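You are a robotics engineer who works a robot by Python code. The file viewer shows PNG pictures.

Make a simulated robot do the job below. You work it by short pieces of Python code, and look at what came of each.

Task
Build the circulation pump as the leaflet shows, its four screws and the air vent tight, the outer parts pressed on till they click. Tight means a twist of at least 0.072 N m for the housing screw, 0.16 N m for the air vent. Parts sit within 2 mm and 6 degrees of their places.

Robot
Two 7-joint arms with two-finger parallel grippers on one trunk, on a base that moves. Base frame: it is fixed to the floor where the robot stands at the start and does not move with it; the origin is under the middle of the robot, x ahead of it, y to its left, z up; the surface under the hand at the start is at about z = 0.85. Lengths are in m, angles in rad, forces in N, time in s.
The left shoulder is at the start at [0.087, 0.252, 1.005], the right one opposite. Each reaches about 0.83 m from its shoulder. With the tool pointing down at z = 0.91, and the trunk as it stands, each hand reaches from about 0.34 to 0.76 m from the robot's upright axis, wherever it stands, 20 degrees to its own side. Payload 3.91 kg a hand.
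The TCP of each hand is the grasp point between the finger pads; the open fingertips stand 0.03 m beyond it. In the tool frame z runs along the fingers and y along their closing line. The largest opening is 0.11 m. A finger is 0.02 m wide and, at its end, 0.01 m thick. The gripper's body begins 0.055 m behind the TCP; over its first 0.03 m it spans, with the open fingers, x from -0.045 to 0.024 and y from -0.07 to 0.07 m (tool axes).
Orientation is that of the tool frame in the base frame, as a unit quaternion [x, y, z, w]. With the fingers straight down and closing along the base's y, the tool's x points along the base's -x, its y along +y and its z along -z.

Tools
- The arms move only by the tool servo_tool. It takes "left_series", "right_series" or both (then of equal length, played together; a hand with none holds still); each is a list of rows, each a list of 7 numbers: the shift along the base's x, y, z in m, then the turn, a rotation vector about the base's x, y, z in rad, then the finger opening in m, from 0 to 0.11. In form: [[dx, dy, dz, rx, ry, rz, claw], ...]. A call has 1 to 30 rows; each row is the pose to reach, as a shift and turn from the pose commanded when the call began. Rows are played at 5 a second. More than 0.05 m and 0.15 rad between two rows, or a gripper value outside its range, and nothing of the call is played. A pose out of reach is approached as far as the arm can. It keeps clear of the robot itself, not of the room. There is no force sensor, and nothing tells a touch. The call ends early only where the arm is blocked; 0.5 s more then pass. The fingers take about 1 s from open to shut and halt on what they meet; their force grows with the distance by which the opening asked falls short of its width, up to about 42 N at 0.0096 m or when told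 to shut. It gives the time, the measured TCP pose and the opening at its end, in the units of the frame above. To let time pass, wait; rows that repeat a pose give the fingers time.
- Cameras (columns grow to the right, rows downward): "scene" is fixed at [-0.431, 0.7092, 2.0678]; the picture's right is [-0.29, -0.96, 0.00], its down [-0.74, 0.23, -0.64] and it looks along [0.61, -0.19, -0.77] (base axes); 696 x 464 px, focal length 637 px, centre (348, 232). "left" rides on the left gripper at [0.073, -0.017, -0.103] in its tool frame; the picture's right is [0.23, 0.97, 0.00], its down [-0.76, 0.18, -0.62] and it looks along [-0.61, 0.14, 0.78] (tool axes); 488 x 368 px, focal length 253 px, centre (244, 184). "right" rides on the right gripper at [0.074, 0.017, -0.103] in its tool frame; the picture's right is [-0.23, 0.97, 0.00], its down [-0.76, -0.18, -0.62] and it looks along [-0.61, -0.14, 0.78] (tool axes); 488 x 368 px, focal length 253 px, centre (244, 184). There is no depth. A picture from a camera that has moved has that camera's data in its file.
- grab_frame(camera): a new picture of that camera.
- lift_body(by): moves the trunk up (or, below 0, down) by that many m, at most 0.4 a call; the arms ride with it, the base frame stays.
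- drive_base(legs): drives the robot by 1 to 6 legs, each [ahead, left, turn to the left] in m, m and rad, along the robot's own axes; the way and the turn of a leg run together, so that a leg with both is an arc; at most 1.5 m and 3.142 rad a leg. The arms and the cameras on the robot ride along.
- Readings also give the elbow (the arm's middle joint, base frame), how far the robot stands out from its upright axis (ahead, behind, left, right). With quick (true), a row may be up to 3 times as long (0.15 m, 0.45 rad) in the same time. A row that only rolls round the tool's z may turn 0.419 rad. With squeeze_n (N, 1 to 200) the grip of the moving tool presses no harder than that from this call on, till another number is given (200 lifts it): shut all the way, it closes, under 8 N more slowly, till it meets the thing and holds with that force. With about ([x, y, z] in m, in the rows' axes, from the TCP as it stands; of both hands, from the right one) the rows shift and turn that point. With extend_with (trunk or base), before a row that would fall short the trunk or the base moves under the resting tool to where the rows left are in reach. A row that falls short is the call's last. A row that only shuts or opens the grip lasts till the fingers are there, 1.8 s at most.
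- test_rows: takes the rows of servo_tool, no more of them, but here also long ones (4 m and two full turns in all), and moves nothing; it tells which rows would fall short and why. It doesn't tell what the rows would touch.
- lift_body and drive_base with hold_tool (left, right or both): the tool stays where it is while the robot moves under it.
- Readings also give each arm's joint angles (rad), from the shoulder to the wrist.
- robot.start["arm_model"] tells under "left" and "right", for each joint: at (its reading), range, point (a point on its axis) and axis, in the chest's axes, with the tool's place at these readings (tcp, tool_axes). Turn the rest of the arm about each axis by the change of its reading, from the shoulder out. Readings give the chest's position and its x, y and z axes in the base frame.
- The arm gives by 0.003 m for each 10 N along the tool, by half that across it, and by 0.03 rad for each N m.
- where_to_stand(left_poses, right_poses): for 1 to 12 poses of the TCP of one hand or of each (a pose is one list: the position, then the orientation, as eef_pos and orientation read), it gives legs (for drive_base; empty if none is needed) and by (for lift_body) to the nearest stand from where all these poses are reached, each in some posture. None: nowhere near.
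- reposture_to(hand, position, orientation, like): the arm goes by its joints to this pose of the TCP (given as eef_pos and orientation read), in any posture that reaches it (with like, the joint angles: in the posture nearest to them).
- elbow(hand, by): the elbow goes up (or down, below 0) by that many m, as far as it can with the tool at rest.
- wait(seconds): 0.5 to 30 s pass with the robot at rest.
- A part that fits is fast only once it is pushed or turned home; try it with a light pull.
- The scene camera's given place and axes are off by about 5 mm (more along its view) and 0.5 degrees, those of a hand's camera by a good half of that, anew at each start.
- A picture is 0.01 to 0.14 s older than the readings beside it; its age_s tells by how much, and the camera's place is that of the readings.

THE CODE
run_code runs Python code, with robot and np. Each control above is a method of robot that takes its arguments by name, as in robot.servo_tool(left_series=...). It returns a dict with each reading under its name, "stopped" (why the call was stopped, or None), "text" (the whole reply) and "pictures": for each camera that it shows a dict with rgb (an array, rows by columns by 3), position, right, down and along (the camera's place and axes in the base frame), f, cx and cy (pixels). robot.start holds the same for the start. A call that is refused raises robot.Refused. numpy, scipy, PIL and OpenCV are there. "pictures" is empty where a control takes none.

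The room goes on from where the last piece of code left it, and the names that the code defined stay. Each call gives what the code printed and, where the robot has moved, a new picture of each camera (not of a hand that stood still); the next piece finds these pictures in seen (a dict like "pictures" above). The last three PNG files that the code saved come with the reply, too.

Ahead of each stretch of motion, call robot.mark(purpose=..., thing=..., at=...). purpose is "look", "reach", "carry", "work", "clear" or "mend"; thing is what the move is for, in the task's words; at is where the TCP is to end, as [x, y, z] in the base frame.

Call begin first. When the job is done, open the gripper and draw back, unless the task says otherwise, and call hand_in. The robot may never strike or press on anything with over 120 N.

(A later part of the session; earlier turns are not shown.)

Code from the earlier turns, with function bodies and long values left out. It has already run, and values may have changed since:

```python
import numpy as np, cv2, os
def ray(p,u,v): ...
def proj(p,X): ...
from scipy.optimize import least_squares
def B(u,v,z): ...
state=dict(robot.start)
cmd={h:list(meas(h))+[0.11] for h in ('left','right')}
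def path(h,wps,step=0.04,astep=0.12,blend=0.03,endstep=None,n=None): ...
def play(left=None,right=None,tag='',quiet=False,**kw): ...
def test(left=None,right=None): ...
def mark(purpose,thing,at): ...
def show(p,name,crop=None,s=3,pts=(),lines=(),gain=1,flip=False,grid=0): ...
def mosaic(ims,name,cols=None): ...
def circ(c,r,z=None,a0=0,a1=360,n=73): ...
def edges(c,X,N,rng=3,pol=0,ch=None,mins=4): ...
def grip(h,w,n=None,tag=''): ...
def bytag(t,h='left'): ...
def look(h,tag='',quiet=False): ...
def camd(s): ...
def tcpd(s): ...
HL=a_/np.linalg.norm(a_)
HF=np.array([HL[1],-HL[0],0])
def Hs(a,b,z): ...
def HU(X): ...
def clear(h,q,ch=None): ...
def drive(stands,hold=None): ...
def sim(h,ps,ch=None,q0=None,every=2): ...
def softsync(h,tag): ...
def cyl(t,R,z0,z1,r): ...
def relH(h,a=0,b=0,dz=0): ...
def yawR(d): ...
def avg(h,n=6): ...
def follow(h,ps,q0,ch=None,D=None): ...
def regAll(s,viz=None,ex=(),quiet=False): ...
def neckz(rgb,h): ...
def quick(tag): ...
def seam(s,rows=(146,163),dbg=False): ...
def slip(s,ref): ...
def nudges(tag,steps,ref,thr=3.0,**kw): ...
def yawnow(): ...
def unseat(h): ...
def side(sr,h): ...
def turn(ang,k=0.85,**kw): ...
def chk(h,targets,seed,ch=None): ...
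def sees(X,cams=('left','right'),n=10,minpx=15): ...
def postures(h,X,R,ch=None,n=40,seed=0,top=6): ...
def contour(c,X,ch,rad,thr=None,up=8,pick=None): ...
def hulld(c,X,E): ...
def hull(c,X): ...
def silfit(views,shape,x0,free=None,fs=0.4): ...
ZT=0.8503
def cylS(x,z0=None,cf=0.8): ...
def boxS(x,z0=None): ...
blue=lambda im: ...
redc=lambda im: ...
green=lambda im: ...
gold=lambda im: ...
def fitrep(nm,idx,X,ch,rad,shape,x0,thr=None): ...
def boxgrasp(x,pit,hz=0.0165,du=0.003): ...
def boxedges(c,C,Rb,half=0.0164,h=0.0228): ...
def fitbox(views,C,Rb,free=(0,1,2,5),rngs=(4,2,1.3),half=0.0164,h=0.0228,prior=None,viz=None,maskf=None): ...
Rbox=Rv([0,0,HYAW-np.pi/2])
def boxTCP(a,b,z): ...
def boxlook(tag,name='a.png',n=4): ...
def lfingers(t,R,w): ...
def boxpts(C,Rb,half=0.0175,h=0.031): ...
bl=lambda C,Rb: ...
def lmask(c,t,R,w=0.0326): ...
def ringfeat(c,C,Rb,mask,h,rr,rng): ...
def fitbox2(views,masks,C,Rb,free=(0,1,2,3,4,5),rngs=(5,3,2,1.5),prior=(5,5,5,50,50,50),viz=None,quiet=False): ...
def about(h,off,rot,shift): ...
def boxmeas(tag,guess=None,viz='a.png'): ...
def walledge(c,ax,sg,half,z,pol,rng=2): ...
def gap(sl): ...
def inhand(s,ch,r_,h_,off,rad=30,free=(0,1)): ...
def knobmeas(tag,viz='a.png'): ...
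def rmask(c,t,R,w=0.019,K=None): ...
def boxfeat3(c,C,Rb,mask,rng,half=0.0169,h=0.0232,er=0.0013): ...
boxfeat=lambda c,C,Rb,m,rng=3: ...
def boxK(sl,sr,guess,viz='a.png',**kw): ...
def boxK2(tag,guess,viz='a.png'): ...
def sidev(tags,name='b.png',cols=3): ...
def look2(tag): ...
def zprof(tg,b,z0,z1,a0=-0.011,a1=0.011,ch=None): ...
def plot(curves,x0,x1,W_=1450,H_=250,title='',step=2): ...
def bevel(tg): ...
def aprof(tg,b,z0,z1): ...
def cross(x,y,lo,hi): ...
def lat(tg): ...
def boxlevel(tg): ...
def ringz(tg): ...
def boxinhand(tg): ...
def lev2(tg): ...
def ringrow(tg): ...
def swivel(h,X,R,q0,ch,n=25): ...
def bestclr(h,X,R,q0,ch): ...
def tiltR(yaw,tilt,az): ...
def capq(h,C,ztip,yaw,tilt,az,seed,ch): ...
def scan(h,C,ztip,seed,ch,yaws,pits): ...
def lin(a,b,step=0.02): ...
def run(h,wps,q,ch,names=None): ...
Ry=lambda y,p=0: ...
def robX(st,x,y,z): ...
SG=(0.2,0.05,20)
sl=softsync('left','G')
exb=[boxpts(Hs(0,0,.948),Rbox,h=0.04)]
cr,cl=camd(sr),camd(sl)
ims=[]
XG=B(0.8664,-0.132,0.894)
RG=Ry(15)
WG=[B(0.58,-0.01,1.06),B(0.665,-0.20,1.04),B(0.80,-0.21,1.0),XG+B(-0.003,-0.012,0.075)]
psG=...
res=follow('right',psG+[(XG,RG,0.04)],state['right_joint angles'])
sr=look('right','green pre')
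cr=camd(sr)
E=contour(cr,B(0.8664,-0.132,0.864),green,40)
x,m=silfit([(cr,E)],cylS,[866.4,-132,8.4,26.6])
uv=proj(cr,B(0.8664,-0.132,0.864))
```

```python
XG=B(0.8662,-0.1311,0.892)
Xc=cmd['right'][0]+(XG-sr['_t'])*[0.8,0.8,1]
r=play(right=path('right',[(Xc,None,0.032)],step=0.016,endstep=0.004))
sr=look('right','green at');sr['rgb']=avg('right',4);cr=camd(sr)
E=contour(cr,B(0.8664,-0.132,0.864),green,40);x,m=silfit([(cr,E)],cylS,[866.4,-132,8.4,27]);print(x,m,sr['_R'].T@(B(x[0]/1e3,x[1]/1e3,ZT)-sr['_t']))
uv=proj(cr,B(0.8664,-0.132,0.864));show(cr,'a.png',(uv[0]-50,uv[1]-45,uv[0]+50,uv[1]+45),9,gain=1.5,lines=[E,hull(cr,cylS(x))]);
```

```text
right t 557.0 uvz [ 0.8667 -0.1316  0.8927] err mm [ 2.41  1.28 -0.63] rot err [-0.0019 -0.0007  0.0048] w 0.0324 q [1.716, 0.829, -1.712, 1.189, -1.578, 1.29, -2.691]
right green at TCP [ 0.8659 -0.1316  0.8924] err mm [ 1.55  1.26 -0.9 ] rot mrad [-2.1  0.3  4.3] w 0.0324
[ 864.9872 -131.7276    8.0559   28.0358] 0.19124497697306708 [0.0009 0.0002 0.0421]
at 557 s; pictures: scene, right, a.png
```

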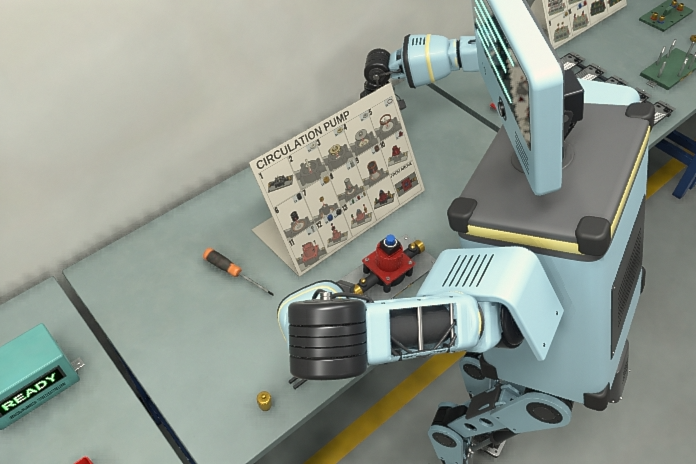

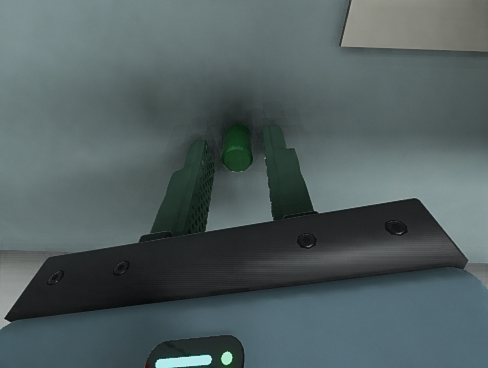

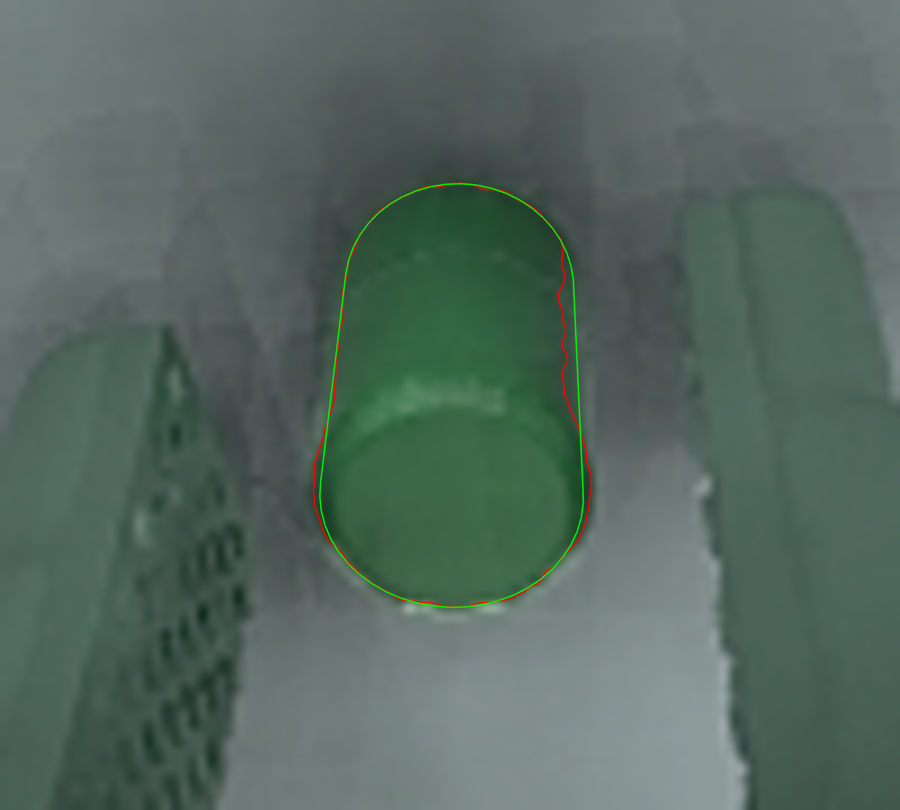

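```python
r=grip('right',0.0,30)
sr=look('right','green gripped');sr['rgb']=avg('right',6);cr=camd(sr);t,R=sr['_t'],sr['_R']
def arcfit(s,off,rr,ch,pol,a0=-60,a1=60,rng=2.5):
    """near arc of the bottom rim of a held upright cylinder; returns its centre in the tool frame"""
    c=camd(s);t,R=tcpd(s);off=np.array(off,float)
    for it in range(3):
        a=np.radians(np.linspace(a0,a1,25));N=np.c_[np.cos(a),np.sin(a),a*0];X=t+(off+rr*N)@R.T
        E=edges(c,X,N@R.T,rng if it==0 else 1.5,pol,ch,1.0)
        d=c['along']+np.outer((E[:,0]-c['cx'])/c['f'],c['right'])+np.outer((E[:,1]-c['cy'])/c['f'],c['down']);d=d@R;o=R.T@(c['position']-t)
        Q=o+d*((off[2]-o[2])/d[:,2])[:,None]
        f=least_squares(lambda y:(np.linalg.norm(Q[:,:2]*1e3-y,axis=1)-rr*1e3),off[:2]*1e3,loss='cauchy',f_scale=0.15);off[:2]=f.x/1e3
    return off,round(np.median(np.abs(f.fun)),2),len(E)
offG=np.array([0.0006,0,t[2]-ZT])
print(arcfit(sr,offG,0.0084,None,1))
uv=proj(cr,B(0.8664,-0.132,0.864));show(cr,'a.png',(uv[0]-50,uv[1]-45,uv[0]+50,uv[1]+45),9,gain=1.8,lines=[circ(t+R@offG,0.0084),circ(t+R@offG+[0,0,0.0265],0.0084)]);
```

```text
right t 557.7 uvz [ 0.8668 -0.1317  0.8928] err mm [ 2.46  1.15 -0.53] rot err [-0.0019 -0.0007  0.0048] w 0.0167 q [1.716, 0.829, -1.712, 1.19, -1.578, 1.29, -2.69]
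right green gripped TCP [ 0.8659 -0.1318  0.8925] err mm [ 1.57  1.14 -0.84] rot mrad [-2.1  0.1  4.2] w 0.0167
(array([0.0007, 0.0002, 0.0422]), np.float64(0.1), 25)
at 558 s; pictures: scene, right, a.png
```

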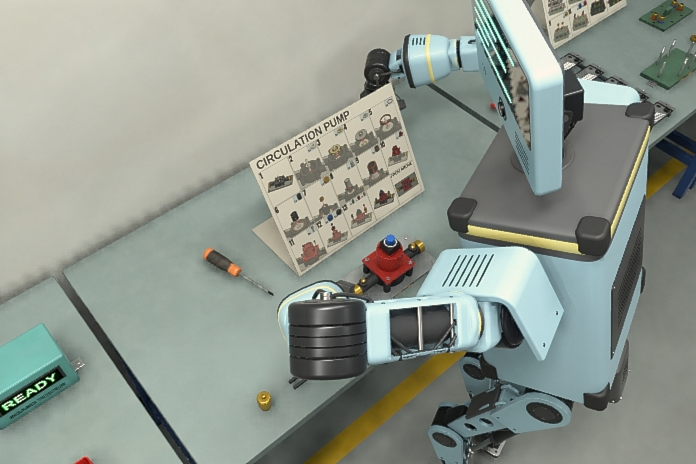

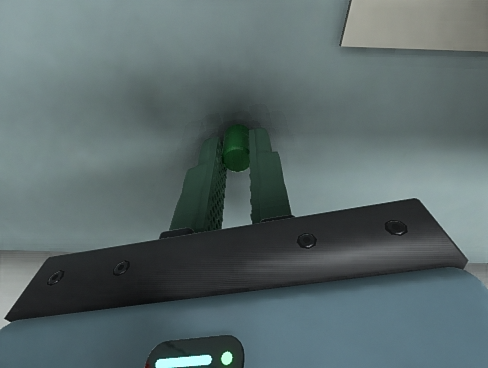

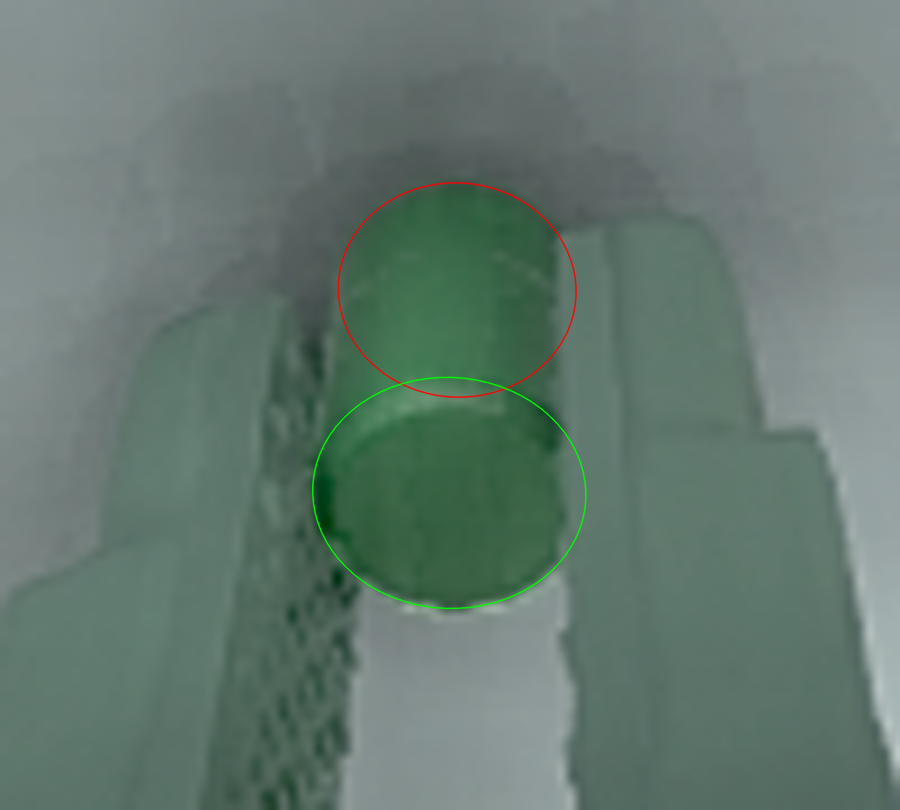

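```python
offG=np.array([0.0007,0.0001,0.0422]);RN=yawR(-90)
NLc=Hs(0,0.0779,0.890)
XN=NLc+[0,0,0.0135]-RN@offG
ps=path('right',[(XG+B(-0.003,-0.012,0.075),None,None),(WG[2],None,None),(WG[1],None,None),(WG[0],Ry(-15),None),(XN+B(0.015,-0.01,0.105),Ry(-85),None),(XN+[0,0,0.04],RN,None),(XN,None,None)],step=0.04,blend=0.06,endstep=0.003)
print(len(ps));test(right=ps);res=follow('right',ps,state['right_joint angles']);print(res)
low=min(np.hypot(*HU(p+R_@offG)[:2])-0.03 for p,R_,w in ps if (p+R_@offG)[2]<0.995);print('cap to housing',low)
assert res[1]<0.003 and res[3]>0.035 and low>0.03
mark('carry','green cap',XN)
r=play(right=ps)
def capmeas(tag,name='a.png'):
    sl,sr=look('left',tag,quiet=True),look('right',tag,quiet=True);sl['rgb']=avg('left',6);sr['rgb']=avg('right',6);t,R=sr['_t'],sr['_R']
    exb=[boxpts(Hs(0,0,.948),Rbox,h=0.04),cyl(t+R@offG,np.eye(3),0,0.028,0.009)]
    regAll(sr,ex=exb);t,R=tcpd(sr);regAll(sl,ex=exb+lfingers(t,R,sr['w'])[:2],quiet=True)
    K=t+R@offG;o,m,n=arcfit(sr,offG,0.0084,green_w,-1)
    print('cap bottom H',np.round(HU(K)*1e3,2),'in hand',np.round(o*1e3,2),m,n,'ez',round((t-cmd['right'][0])[2]*1e3,2))
    ims=[]
    for c_,hw,k in ((camd(sr),38,10),(camd(sl),24,16)):
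        uv=proj(c_,NLc+[0,0,0.012]);ims.append(show(c_,None,(uv[0]-hw,uv[1]-hw,uv[0]+hw,uv[1]+hw),k,gain=1.8,lines=[circ(K,0.0084),circ(K+[0,0,0.0265],0.0084),circ(NLc,0.0095),circ(NLc,0.0052),circ(NLc+[0,0,0.007],0.0052)]))
    mosaic(ims,name);return sl,sr,K
green_w=[-1.5,3,-1.5]
sl,sr,K=capmeas('green over')
```

```text
31
every row is in reach
(array([ 1.89, -0.05, -1.81,  1.71, -1.59,  1.33,  0.54]), np.float64(0.0001), np.float64(0.18), np.float64(0.044))
cap to housing 0.03973129670448623
right t 564.8 uvz [0.4926 0.251  0.9449] err mm [ 2.07 -2.27 -0.8 ] rot err [-0.0005 -0.0044  0.0056] w 0.0166 q [1.894, -0.044, -1.813, 1.709, -1.593, 1.33, 0.536]
reg green over d [0.29 0.75 0.7 ] [0.24 0.37 1.27] sd [0.15 0.15 0.27] inl 90 / 118 med 0.18 TCP H [  1.78  76.52 944.92] tilt [    1.8    -4.5 -1575.4]
cap bottom H [  2.04  77.15 902.72] in hand [ 0.6   0.15 42.2 ] 0.07 25 ez -0.78
at 565 s; pictures: scene, right, a.png
```

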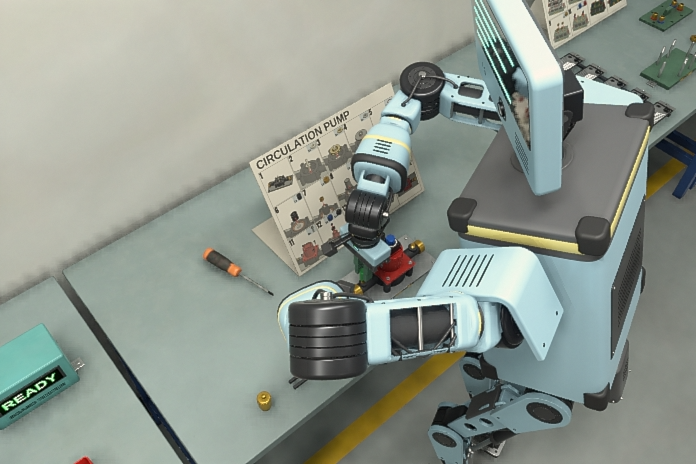

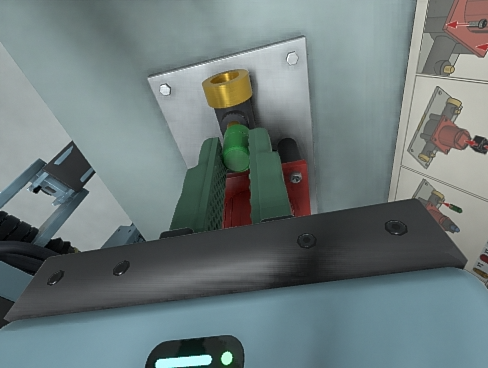

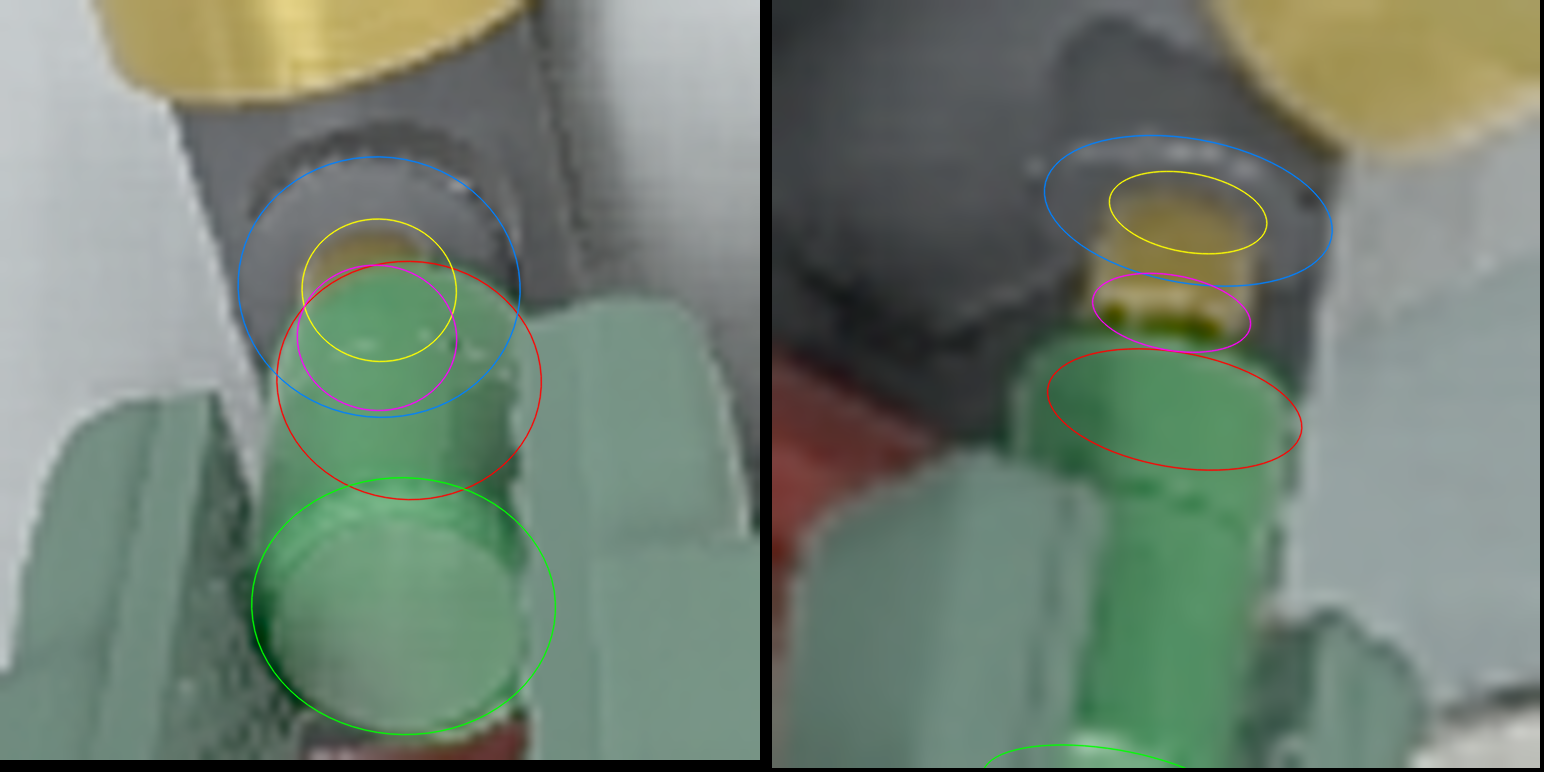

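```python
def sidelat(c,C,rr,z0,z1,sides=(1,-1),ch=None,rng=2.5,pol=0,n=7,mins=1.5):
    """the two side outlines of an upright cylinder between z0 and z1: lateral offsets (mm) of each from the axis through C"""
    v=C-c['position'];v[2]=0;v/=np.linalg.norm(v);nrm=np.cross([0,0,1.],v);out=[]
    for sg in sides:
        X=np.array([np.r_[C[:2],z]+sg*nrm*rr for z in np.linspace(z0,z1,n)]);E=edges(c,X,np.tile(sg*nrm,(n,1)),rng,pol,ch,mins);d=[]
        for e in E:
            o,dd=ray(c,*e);m=np.cross(dd,[0,0,1.]);m/=np.linalg.norm(m);m*=np.sign(m@nrm);d.append((o-C)@m)
        out.append(np.median(d)*1e3 if d else np.nan)
    return np.round(out,2),np.round([nrm@HF,nrm@HL],3)
cr,cl=camd(sr),camd(sl)
print('nipple, left cam',sidelat(cl,NLc,0.0052,0.8925,0.8965))
print('cap, left cam',sidelat(cl,NLc,0.0086,0.9025,0.907,rng=3),sidelat(cl,NLc,0.0086,0.9025,0.907,rng=3,ch=green_w,pol=-1))
for tg in ('G',):
    for h in ('left','right'): print('nipple',tg,h,sidelat(camd(bytag(tg,h)),NLc,0.0052,0.8925,0.8965),sidelat(camd(bytag(tg,h)),NLc,0.0052,0.8925,0.8965,ch=[1,1,-2],pol=-1))
for tg in ('step12 done','box done','knob over'): print('nipple',tg,sidelat(camd(bytag(tg,'right')),NLc,0.0052,0.8925,0.8965,ch=[1,1,-2],pol=-1),sidelat(camd(bytag(tg,'left')),NLc,0.0052,0.8925,0.8965,ch=[1,1,-2],pol=-1))
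regAll(sr,ex=[boxpts(Hs(0,0,.948),Rbox,h=0.04),cyl(K,np.eye(3),0,0.028,0.009)],viz='a.png')
t,R=tcpd(sr);uv=proj(cl,Hs(0,0.078,0.925))
fl=[np.array([t+R@[x,sg*y,z] for x,y,z in ((.0095,.0083,-0.02),(.0095,.0083,.03),(-.0095,.0083,.03),(-.0095,.0083,-.02))]) for sg in (1,-1)]+[np.array([t+R@[x,sg*y,z] for x,y,z in ((.0095,.0183,0.002),(.0095,.0183,.03),(-.0095,.0183,.03),(-.0095,.0183,.002))]) for sg in (1,-1)]
show(cl,'b.png',(uv[0]-45,uv[1]-50,uv[0]+45,uv[1]+40),11,gain=1.8,lines=fl);
```

```text
nipple, left cam (array([ 4.96, -5.47]), array([0.815, 0.579]))
cap, left cam (array([ 9.72, -9.23]), array([0.815, 0.579])) (array([ 8.51, -8.76]), array([0.815, 0.579]))
nipple G left (array([ 4.98, -5.38]), array([0.815, 0.579])) (array([ 4.14, -4.99]), array([0.815, 0.579]))
nipple G right (array([ 4.46, -3.24]), array([-0.179,  0.984])) (array([ 5.07, -4.25]), array([-0.179,  0.984]))
nipple step12 done (array([ 4.57, -5.13]), array([-0.6,  0.8])) (array([ 4.4 , -4.89]), array([0.995, 0.096]))
nipple box done (array([ 4.19, -5.27]), array([-0.602,  0.798])) (array([ 4.35, -4.93]), array([0.995, 0.097]))
nipple knob over (array([ 4.5 , -5.05]), array([-0.598,  0.801])) (array([ 4.3 , -4.93]), array([0.995, 0.098]))
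reg green over d [0.29 0.75 0.7 ] [0.24 0.37 1.27] sd [0.15 0.15 0.27] inl 90 / 118 med 0.18 TCP H [  1.78  76.52 944.92] tilt [    1.8    -4.5 -1575.4]
at 565 s; pictures: a.png, b.png
```

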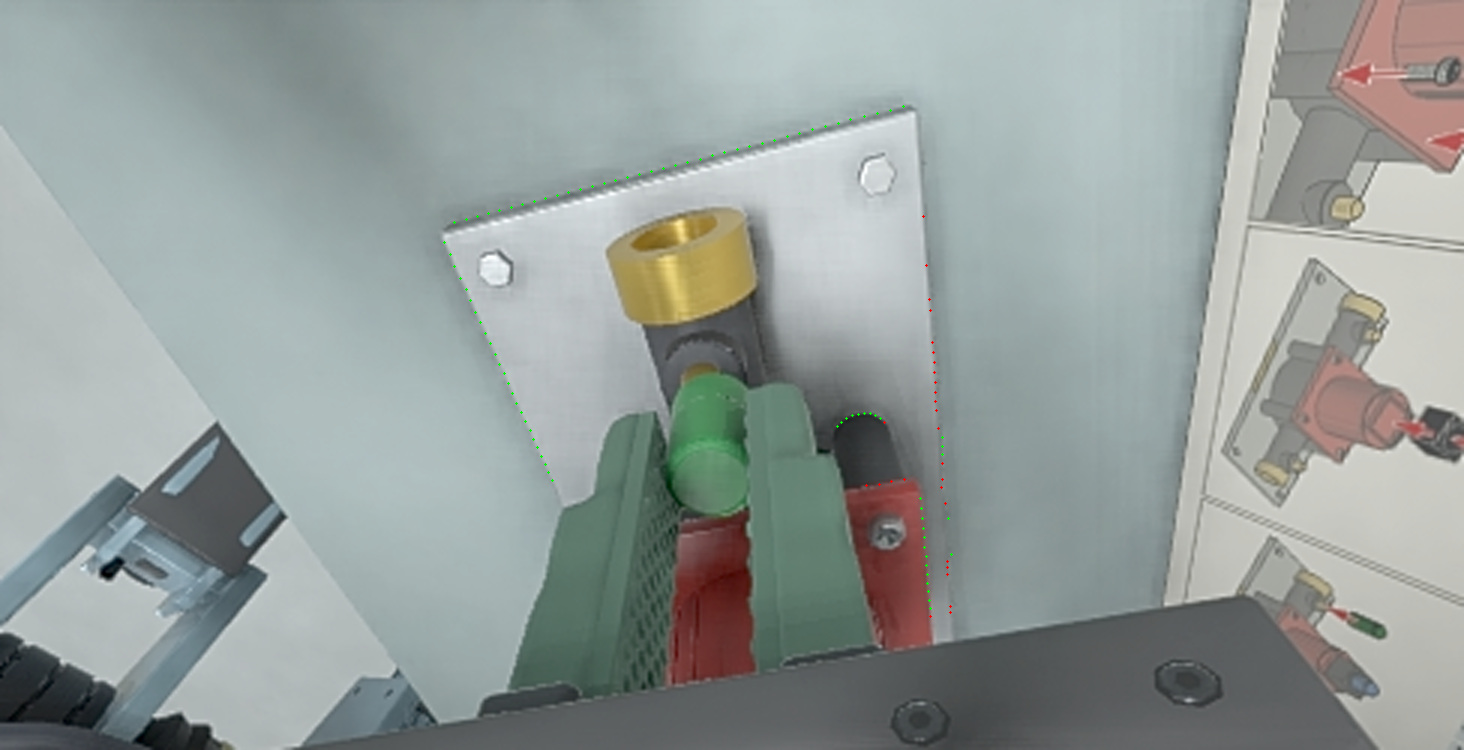

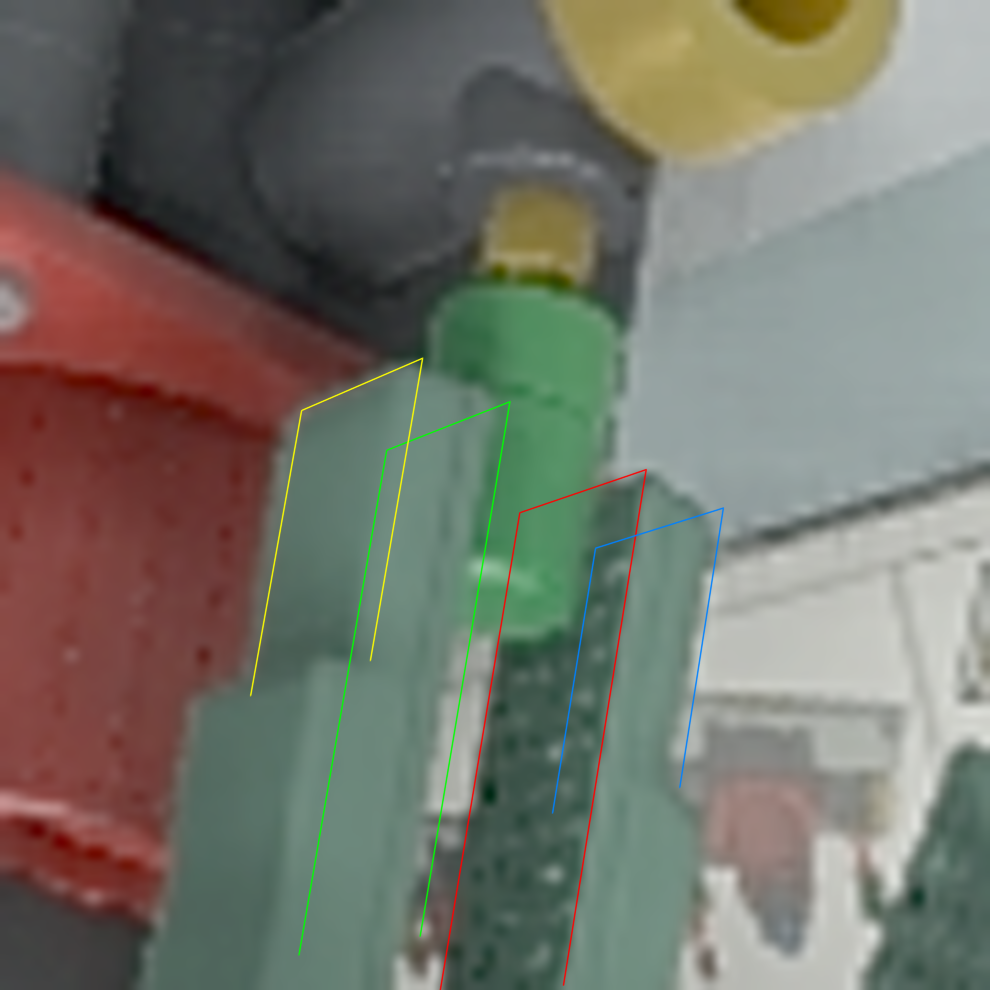

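```python
import inspect
tgt=relH('right',-0.0020,0.0016,0.0008)
mark('carry','green cap',tgt)
r=play(right=path('right',[(tgt,None,None)],n=2),quiet=True)
sl,sr,K=capmeas('green over2')
print(HU(tcpd(sr)[0])*1e3)
for nm,c_ in (('R',camd(sr)),('L',camd(sl))):
    print(nm,'cap low',sidelat(c_,K,0.009,K[2]+0.001,K[2]+0.006,ch=green_w,pol=-1),'cap up',sidelat(c_,K,0.0084,K[2]+0.012,K[2]+0.022,ch=green_w,pol=-1))
    print(nm,'nipple',sidelat(c_,NLc,0.005,0.892,0.897))
```

```text
reg green over2 d [0.83 0.28 1.99] [ 0.02 -0.02  1.38] sd [0.17 0.15 0.22] inl 118 / 140 med 0.14 TCP H [  0.03  78.88 947.49] tilt [    2.2    -4.6 -1575.2]
cap bottom H [  0.31  79.52 905.29] in hand [ 0.63  0.19 42.2 ] 0.04 25 ez 0.99
[  0.0287  78.8777 947.4862]
R cap low (array([  nan, -8.44]), array([ 0.965, -0.261])) cap up (array([ nan, -8.1]), array([ 0.965, -0.261]))
R nipple (array([ 6.45, -6.45]), array([ 0.966, -0.26 ]))
L cap low (array([  6.76, -11.01]), array([0.813, 0.583])) cap up (array([6.24,  nan]), array([0.813, 0.583]))
L nipple (array([ 4.88, -5.65]), array([0.815, 0.579]))
at 566 s; pictures: scene, right, a.png
```

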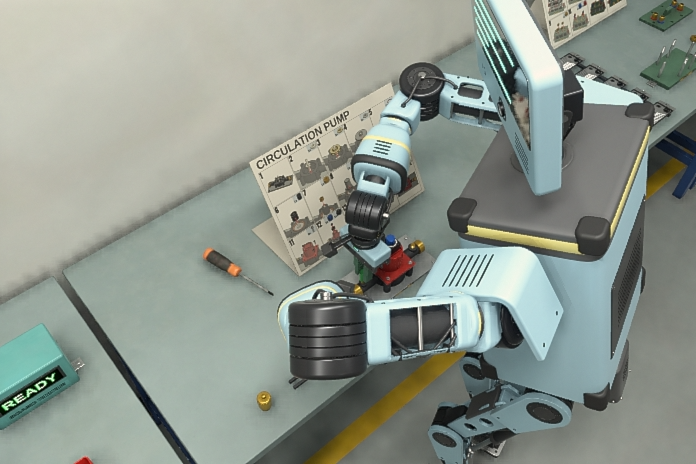

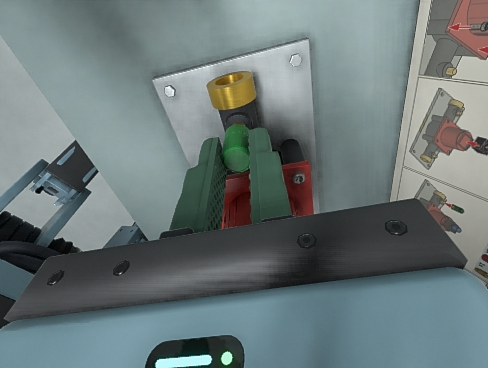

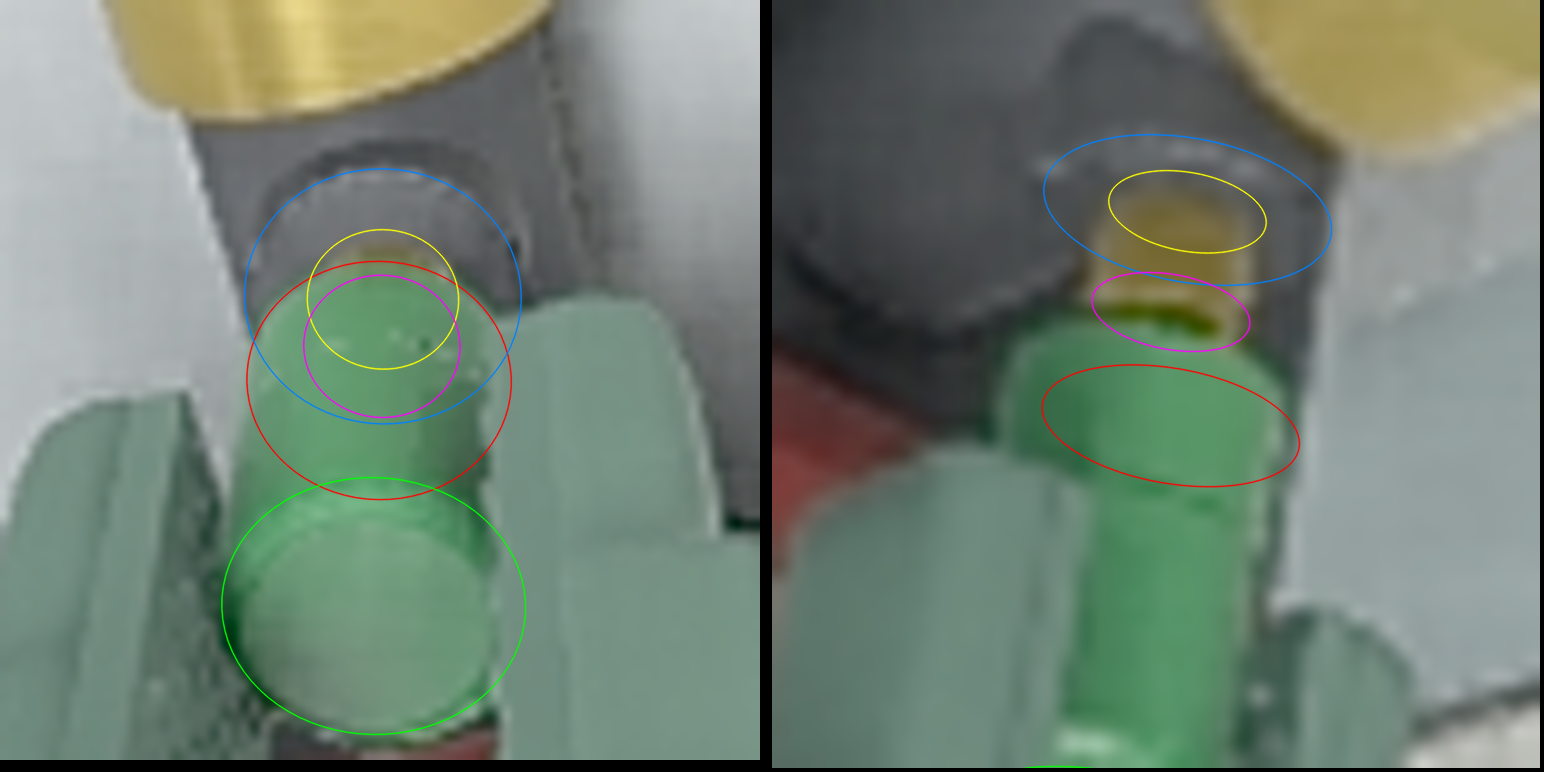

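```python
tgt=relH('right',0.0,0.0005,-0.008)
mark('carry','green cap',tgt)
r=play(right=path('right',[(relH('right',0,0.0005,-0.001),None,None),(tgt,None,None)],step=0.003,blend=0.001),quiet=True)
sl,sr,K=capmeas('green in1')
for nm,c_ in (('R',camd(sr)),('L',camd(sl))):
    print(nm,'cap low',sidelat(c_,K,0.009,K[2]-0.002,K[2]+0.004,ch=green_w,pol=-1,rng=3.5),'cap up',sidelat(c_,K,0.0084,K[2]+0.012,K[2]+0.022,ch=green_w,pol=-1,rng=3.5))
print(sr['w'])
```

```text
reg green in1 d [0.19 0.91 0.38] [0.32 0.16 1.26] sd [0.14 0.14 0.24] inl 92 / 132 med 0.16 TCP H [  0.31  78.63 938.24] tilt [    2.     -1.3 -1575.2]
cap bottom H [  0.49  79.35 896.04] in hand [ 0.59  0.12 42.2 ] 0.08 25 ez -0.26
R cap low (array([ 6.74, -8.61]), array([ 0.964, -0.266])) cap up (array([ 6.56, -8.11]), array([ 0.964, -0.266]))
L cap low (array([  7.2 , -10.16]), array([0.812, 0.583])) cap up (array([ 7., nan]), array([0.812, 0.583]))
0.0166
at 567 s; pictures: scene, right, a.png
```

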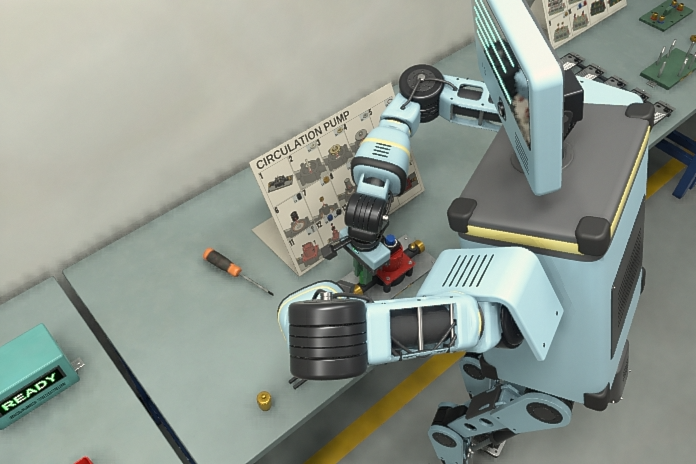

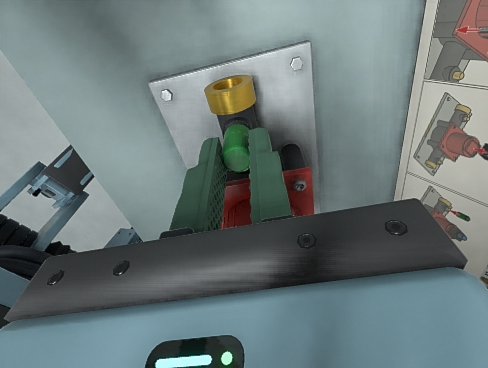

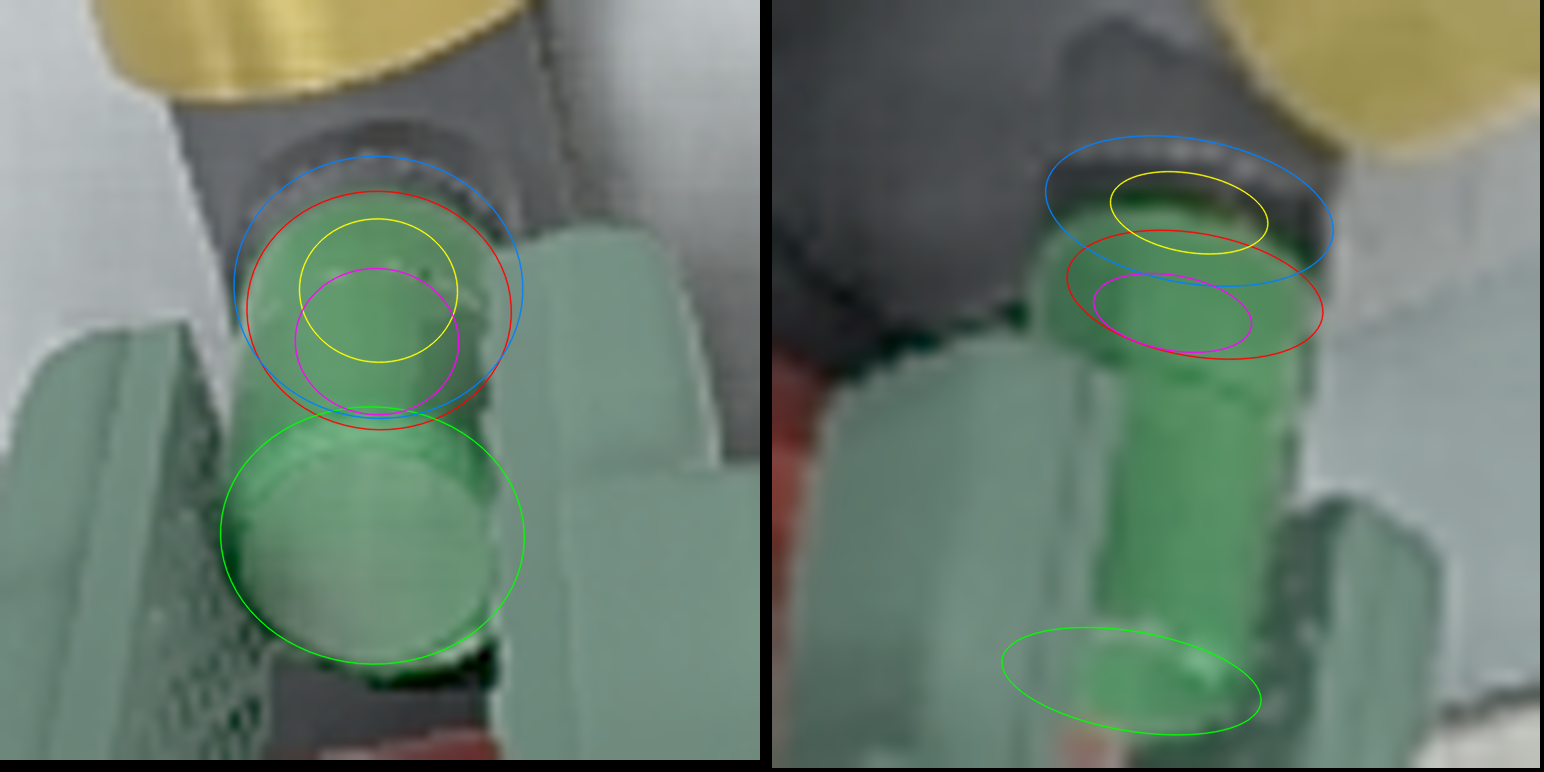

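```python
tgt=relH('right',0.0,0.0,-0.013)
mark('work','green cap',tgt)
r=play(right=path('right',[(tgt,None,None)],step=0.003),quiet=True)
sl,sr,K=capmeas('green press1')
print(sr['w'])
```

```text
reg green press1 d [1.   0.77 0.33] [ 0.25 -0.13  1.3 ] sd [0.15 0.14 0.24] inl 92 / 137 med 0.2 TCP H [ -0.1   78.93 934.8 ] tilt [    2.8    -5.5 -1577.1]
cap bottom H [  0.22  79.57 892.6 ] in hand [ 0.45 -0.04 42.2 ] 0.06 25 ez 9.3
0.0166
at 569 s; pictures: scene, right, a.png
```

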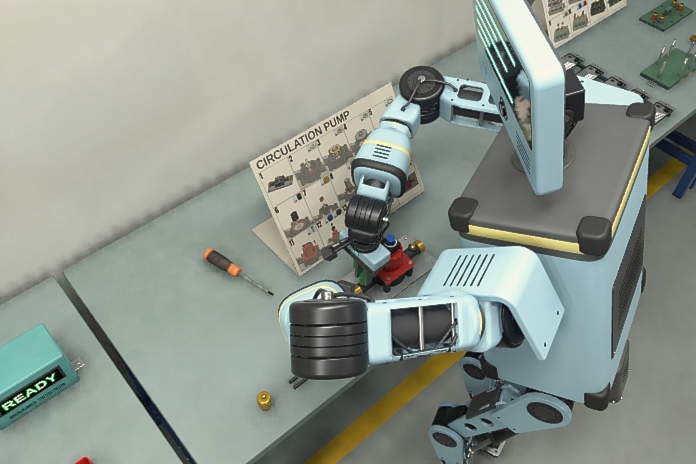

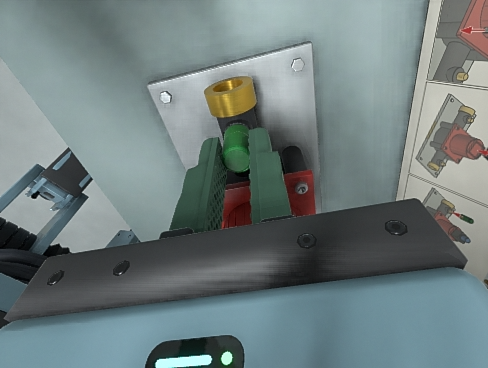

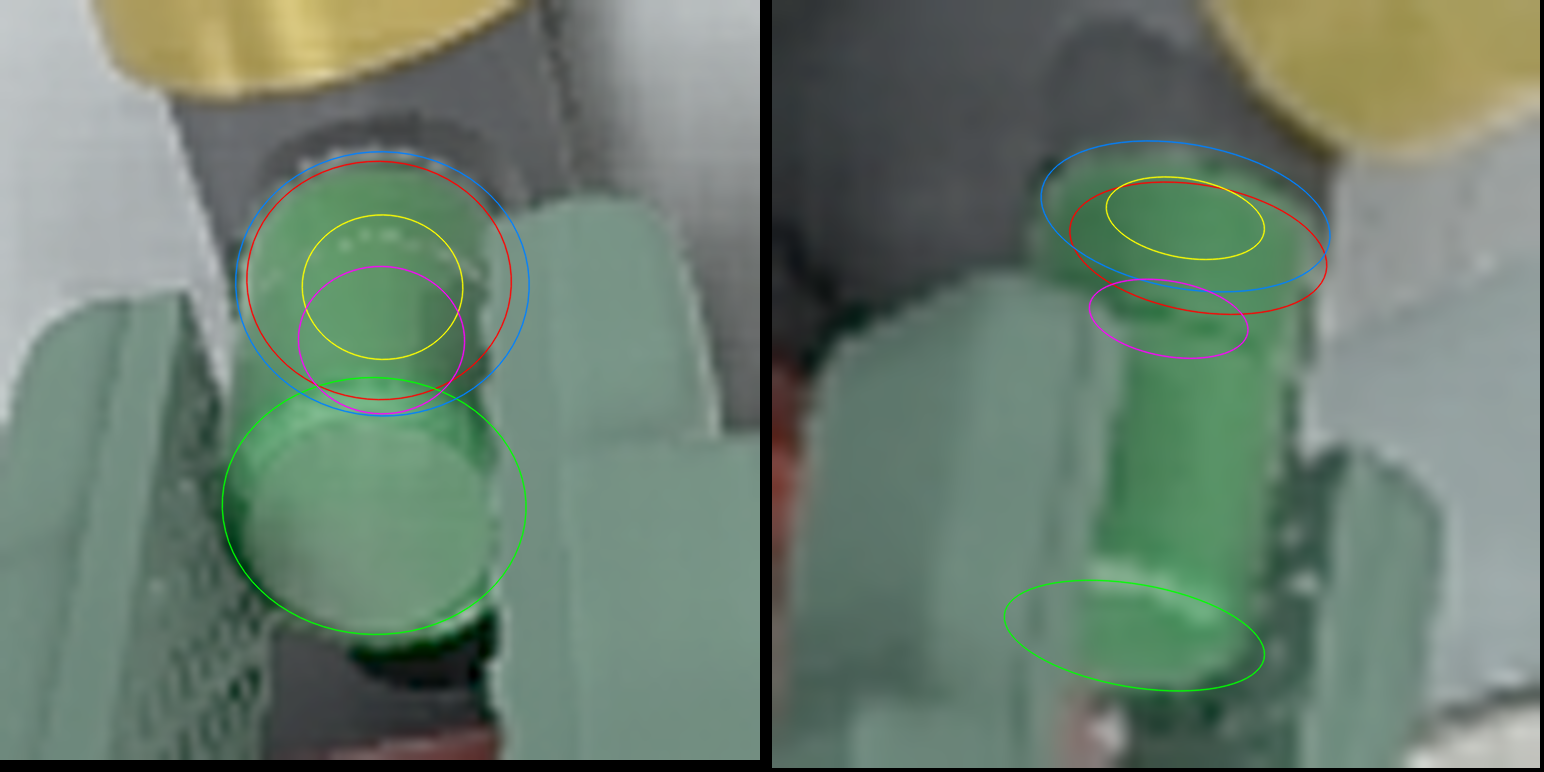

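```python
G0=sl
mark('work','green cap',relH('right',0,0,0.012))
r=play(right=path('right',[(relH('right',0,0,0.008),None,None)],step=0.004),quiet=True)
r=play(right=[tuple(cmd['right'])]*3,quiet=True,squeeze_n=1)
sl,sr,K=capmeas('green light')
G1=sl;print(sr['w'])
r=play(right=path('right',[(relH('right',0,0,0.004),None,None)],step=0.001,endstep=0.001),quiet=True)
sl,sr,K=capmeas('green pull1','b.png')
G2=sl;print(sr['w'])
```

```text
reg green light d [0.72 0.37 0.7 ] [ 0.1  -0.06  1.14] sd [0.15 0.13 0.23] inl 97 / 136 med 0.17 TCP H [  0.09  79.17 934.78] tilt [   -5.     -5.4 -1575.9]
cap bottom H [  0.21  79.59 892.58] in hand [ 0.38 -0.09 42.2 ] 0.07 25 ez 1.28
0.0176
reg green pull1 d [ 0.79 -0.3   0.  ] [-0.01 -0.18  0.98] sd [0.15 0.14 0.23] inl 99 / 135 med 0.17 TCP H [ -0.01  79.89 936.59] tilt [   -2.2    -3.3 -1583.7]
cap bottom H [  0.12  80.44 894.39] in hand [ 0.28  0.29 42.2 ] 0.07 25 ez -0.91
0.0175
at 572 s; pictures: scene, a.png, b.png
```

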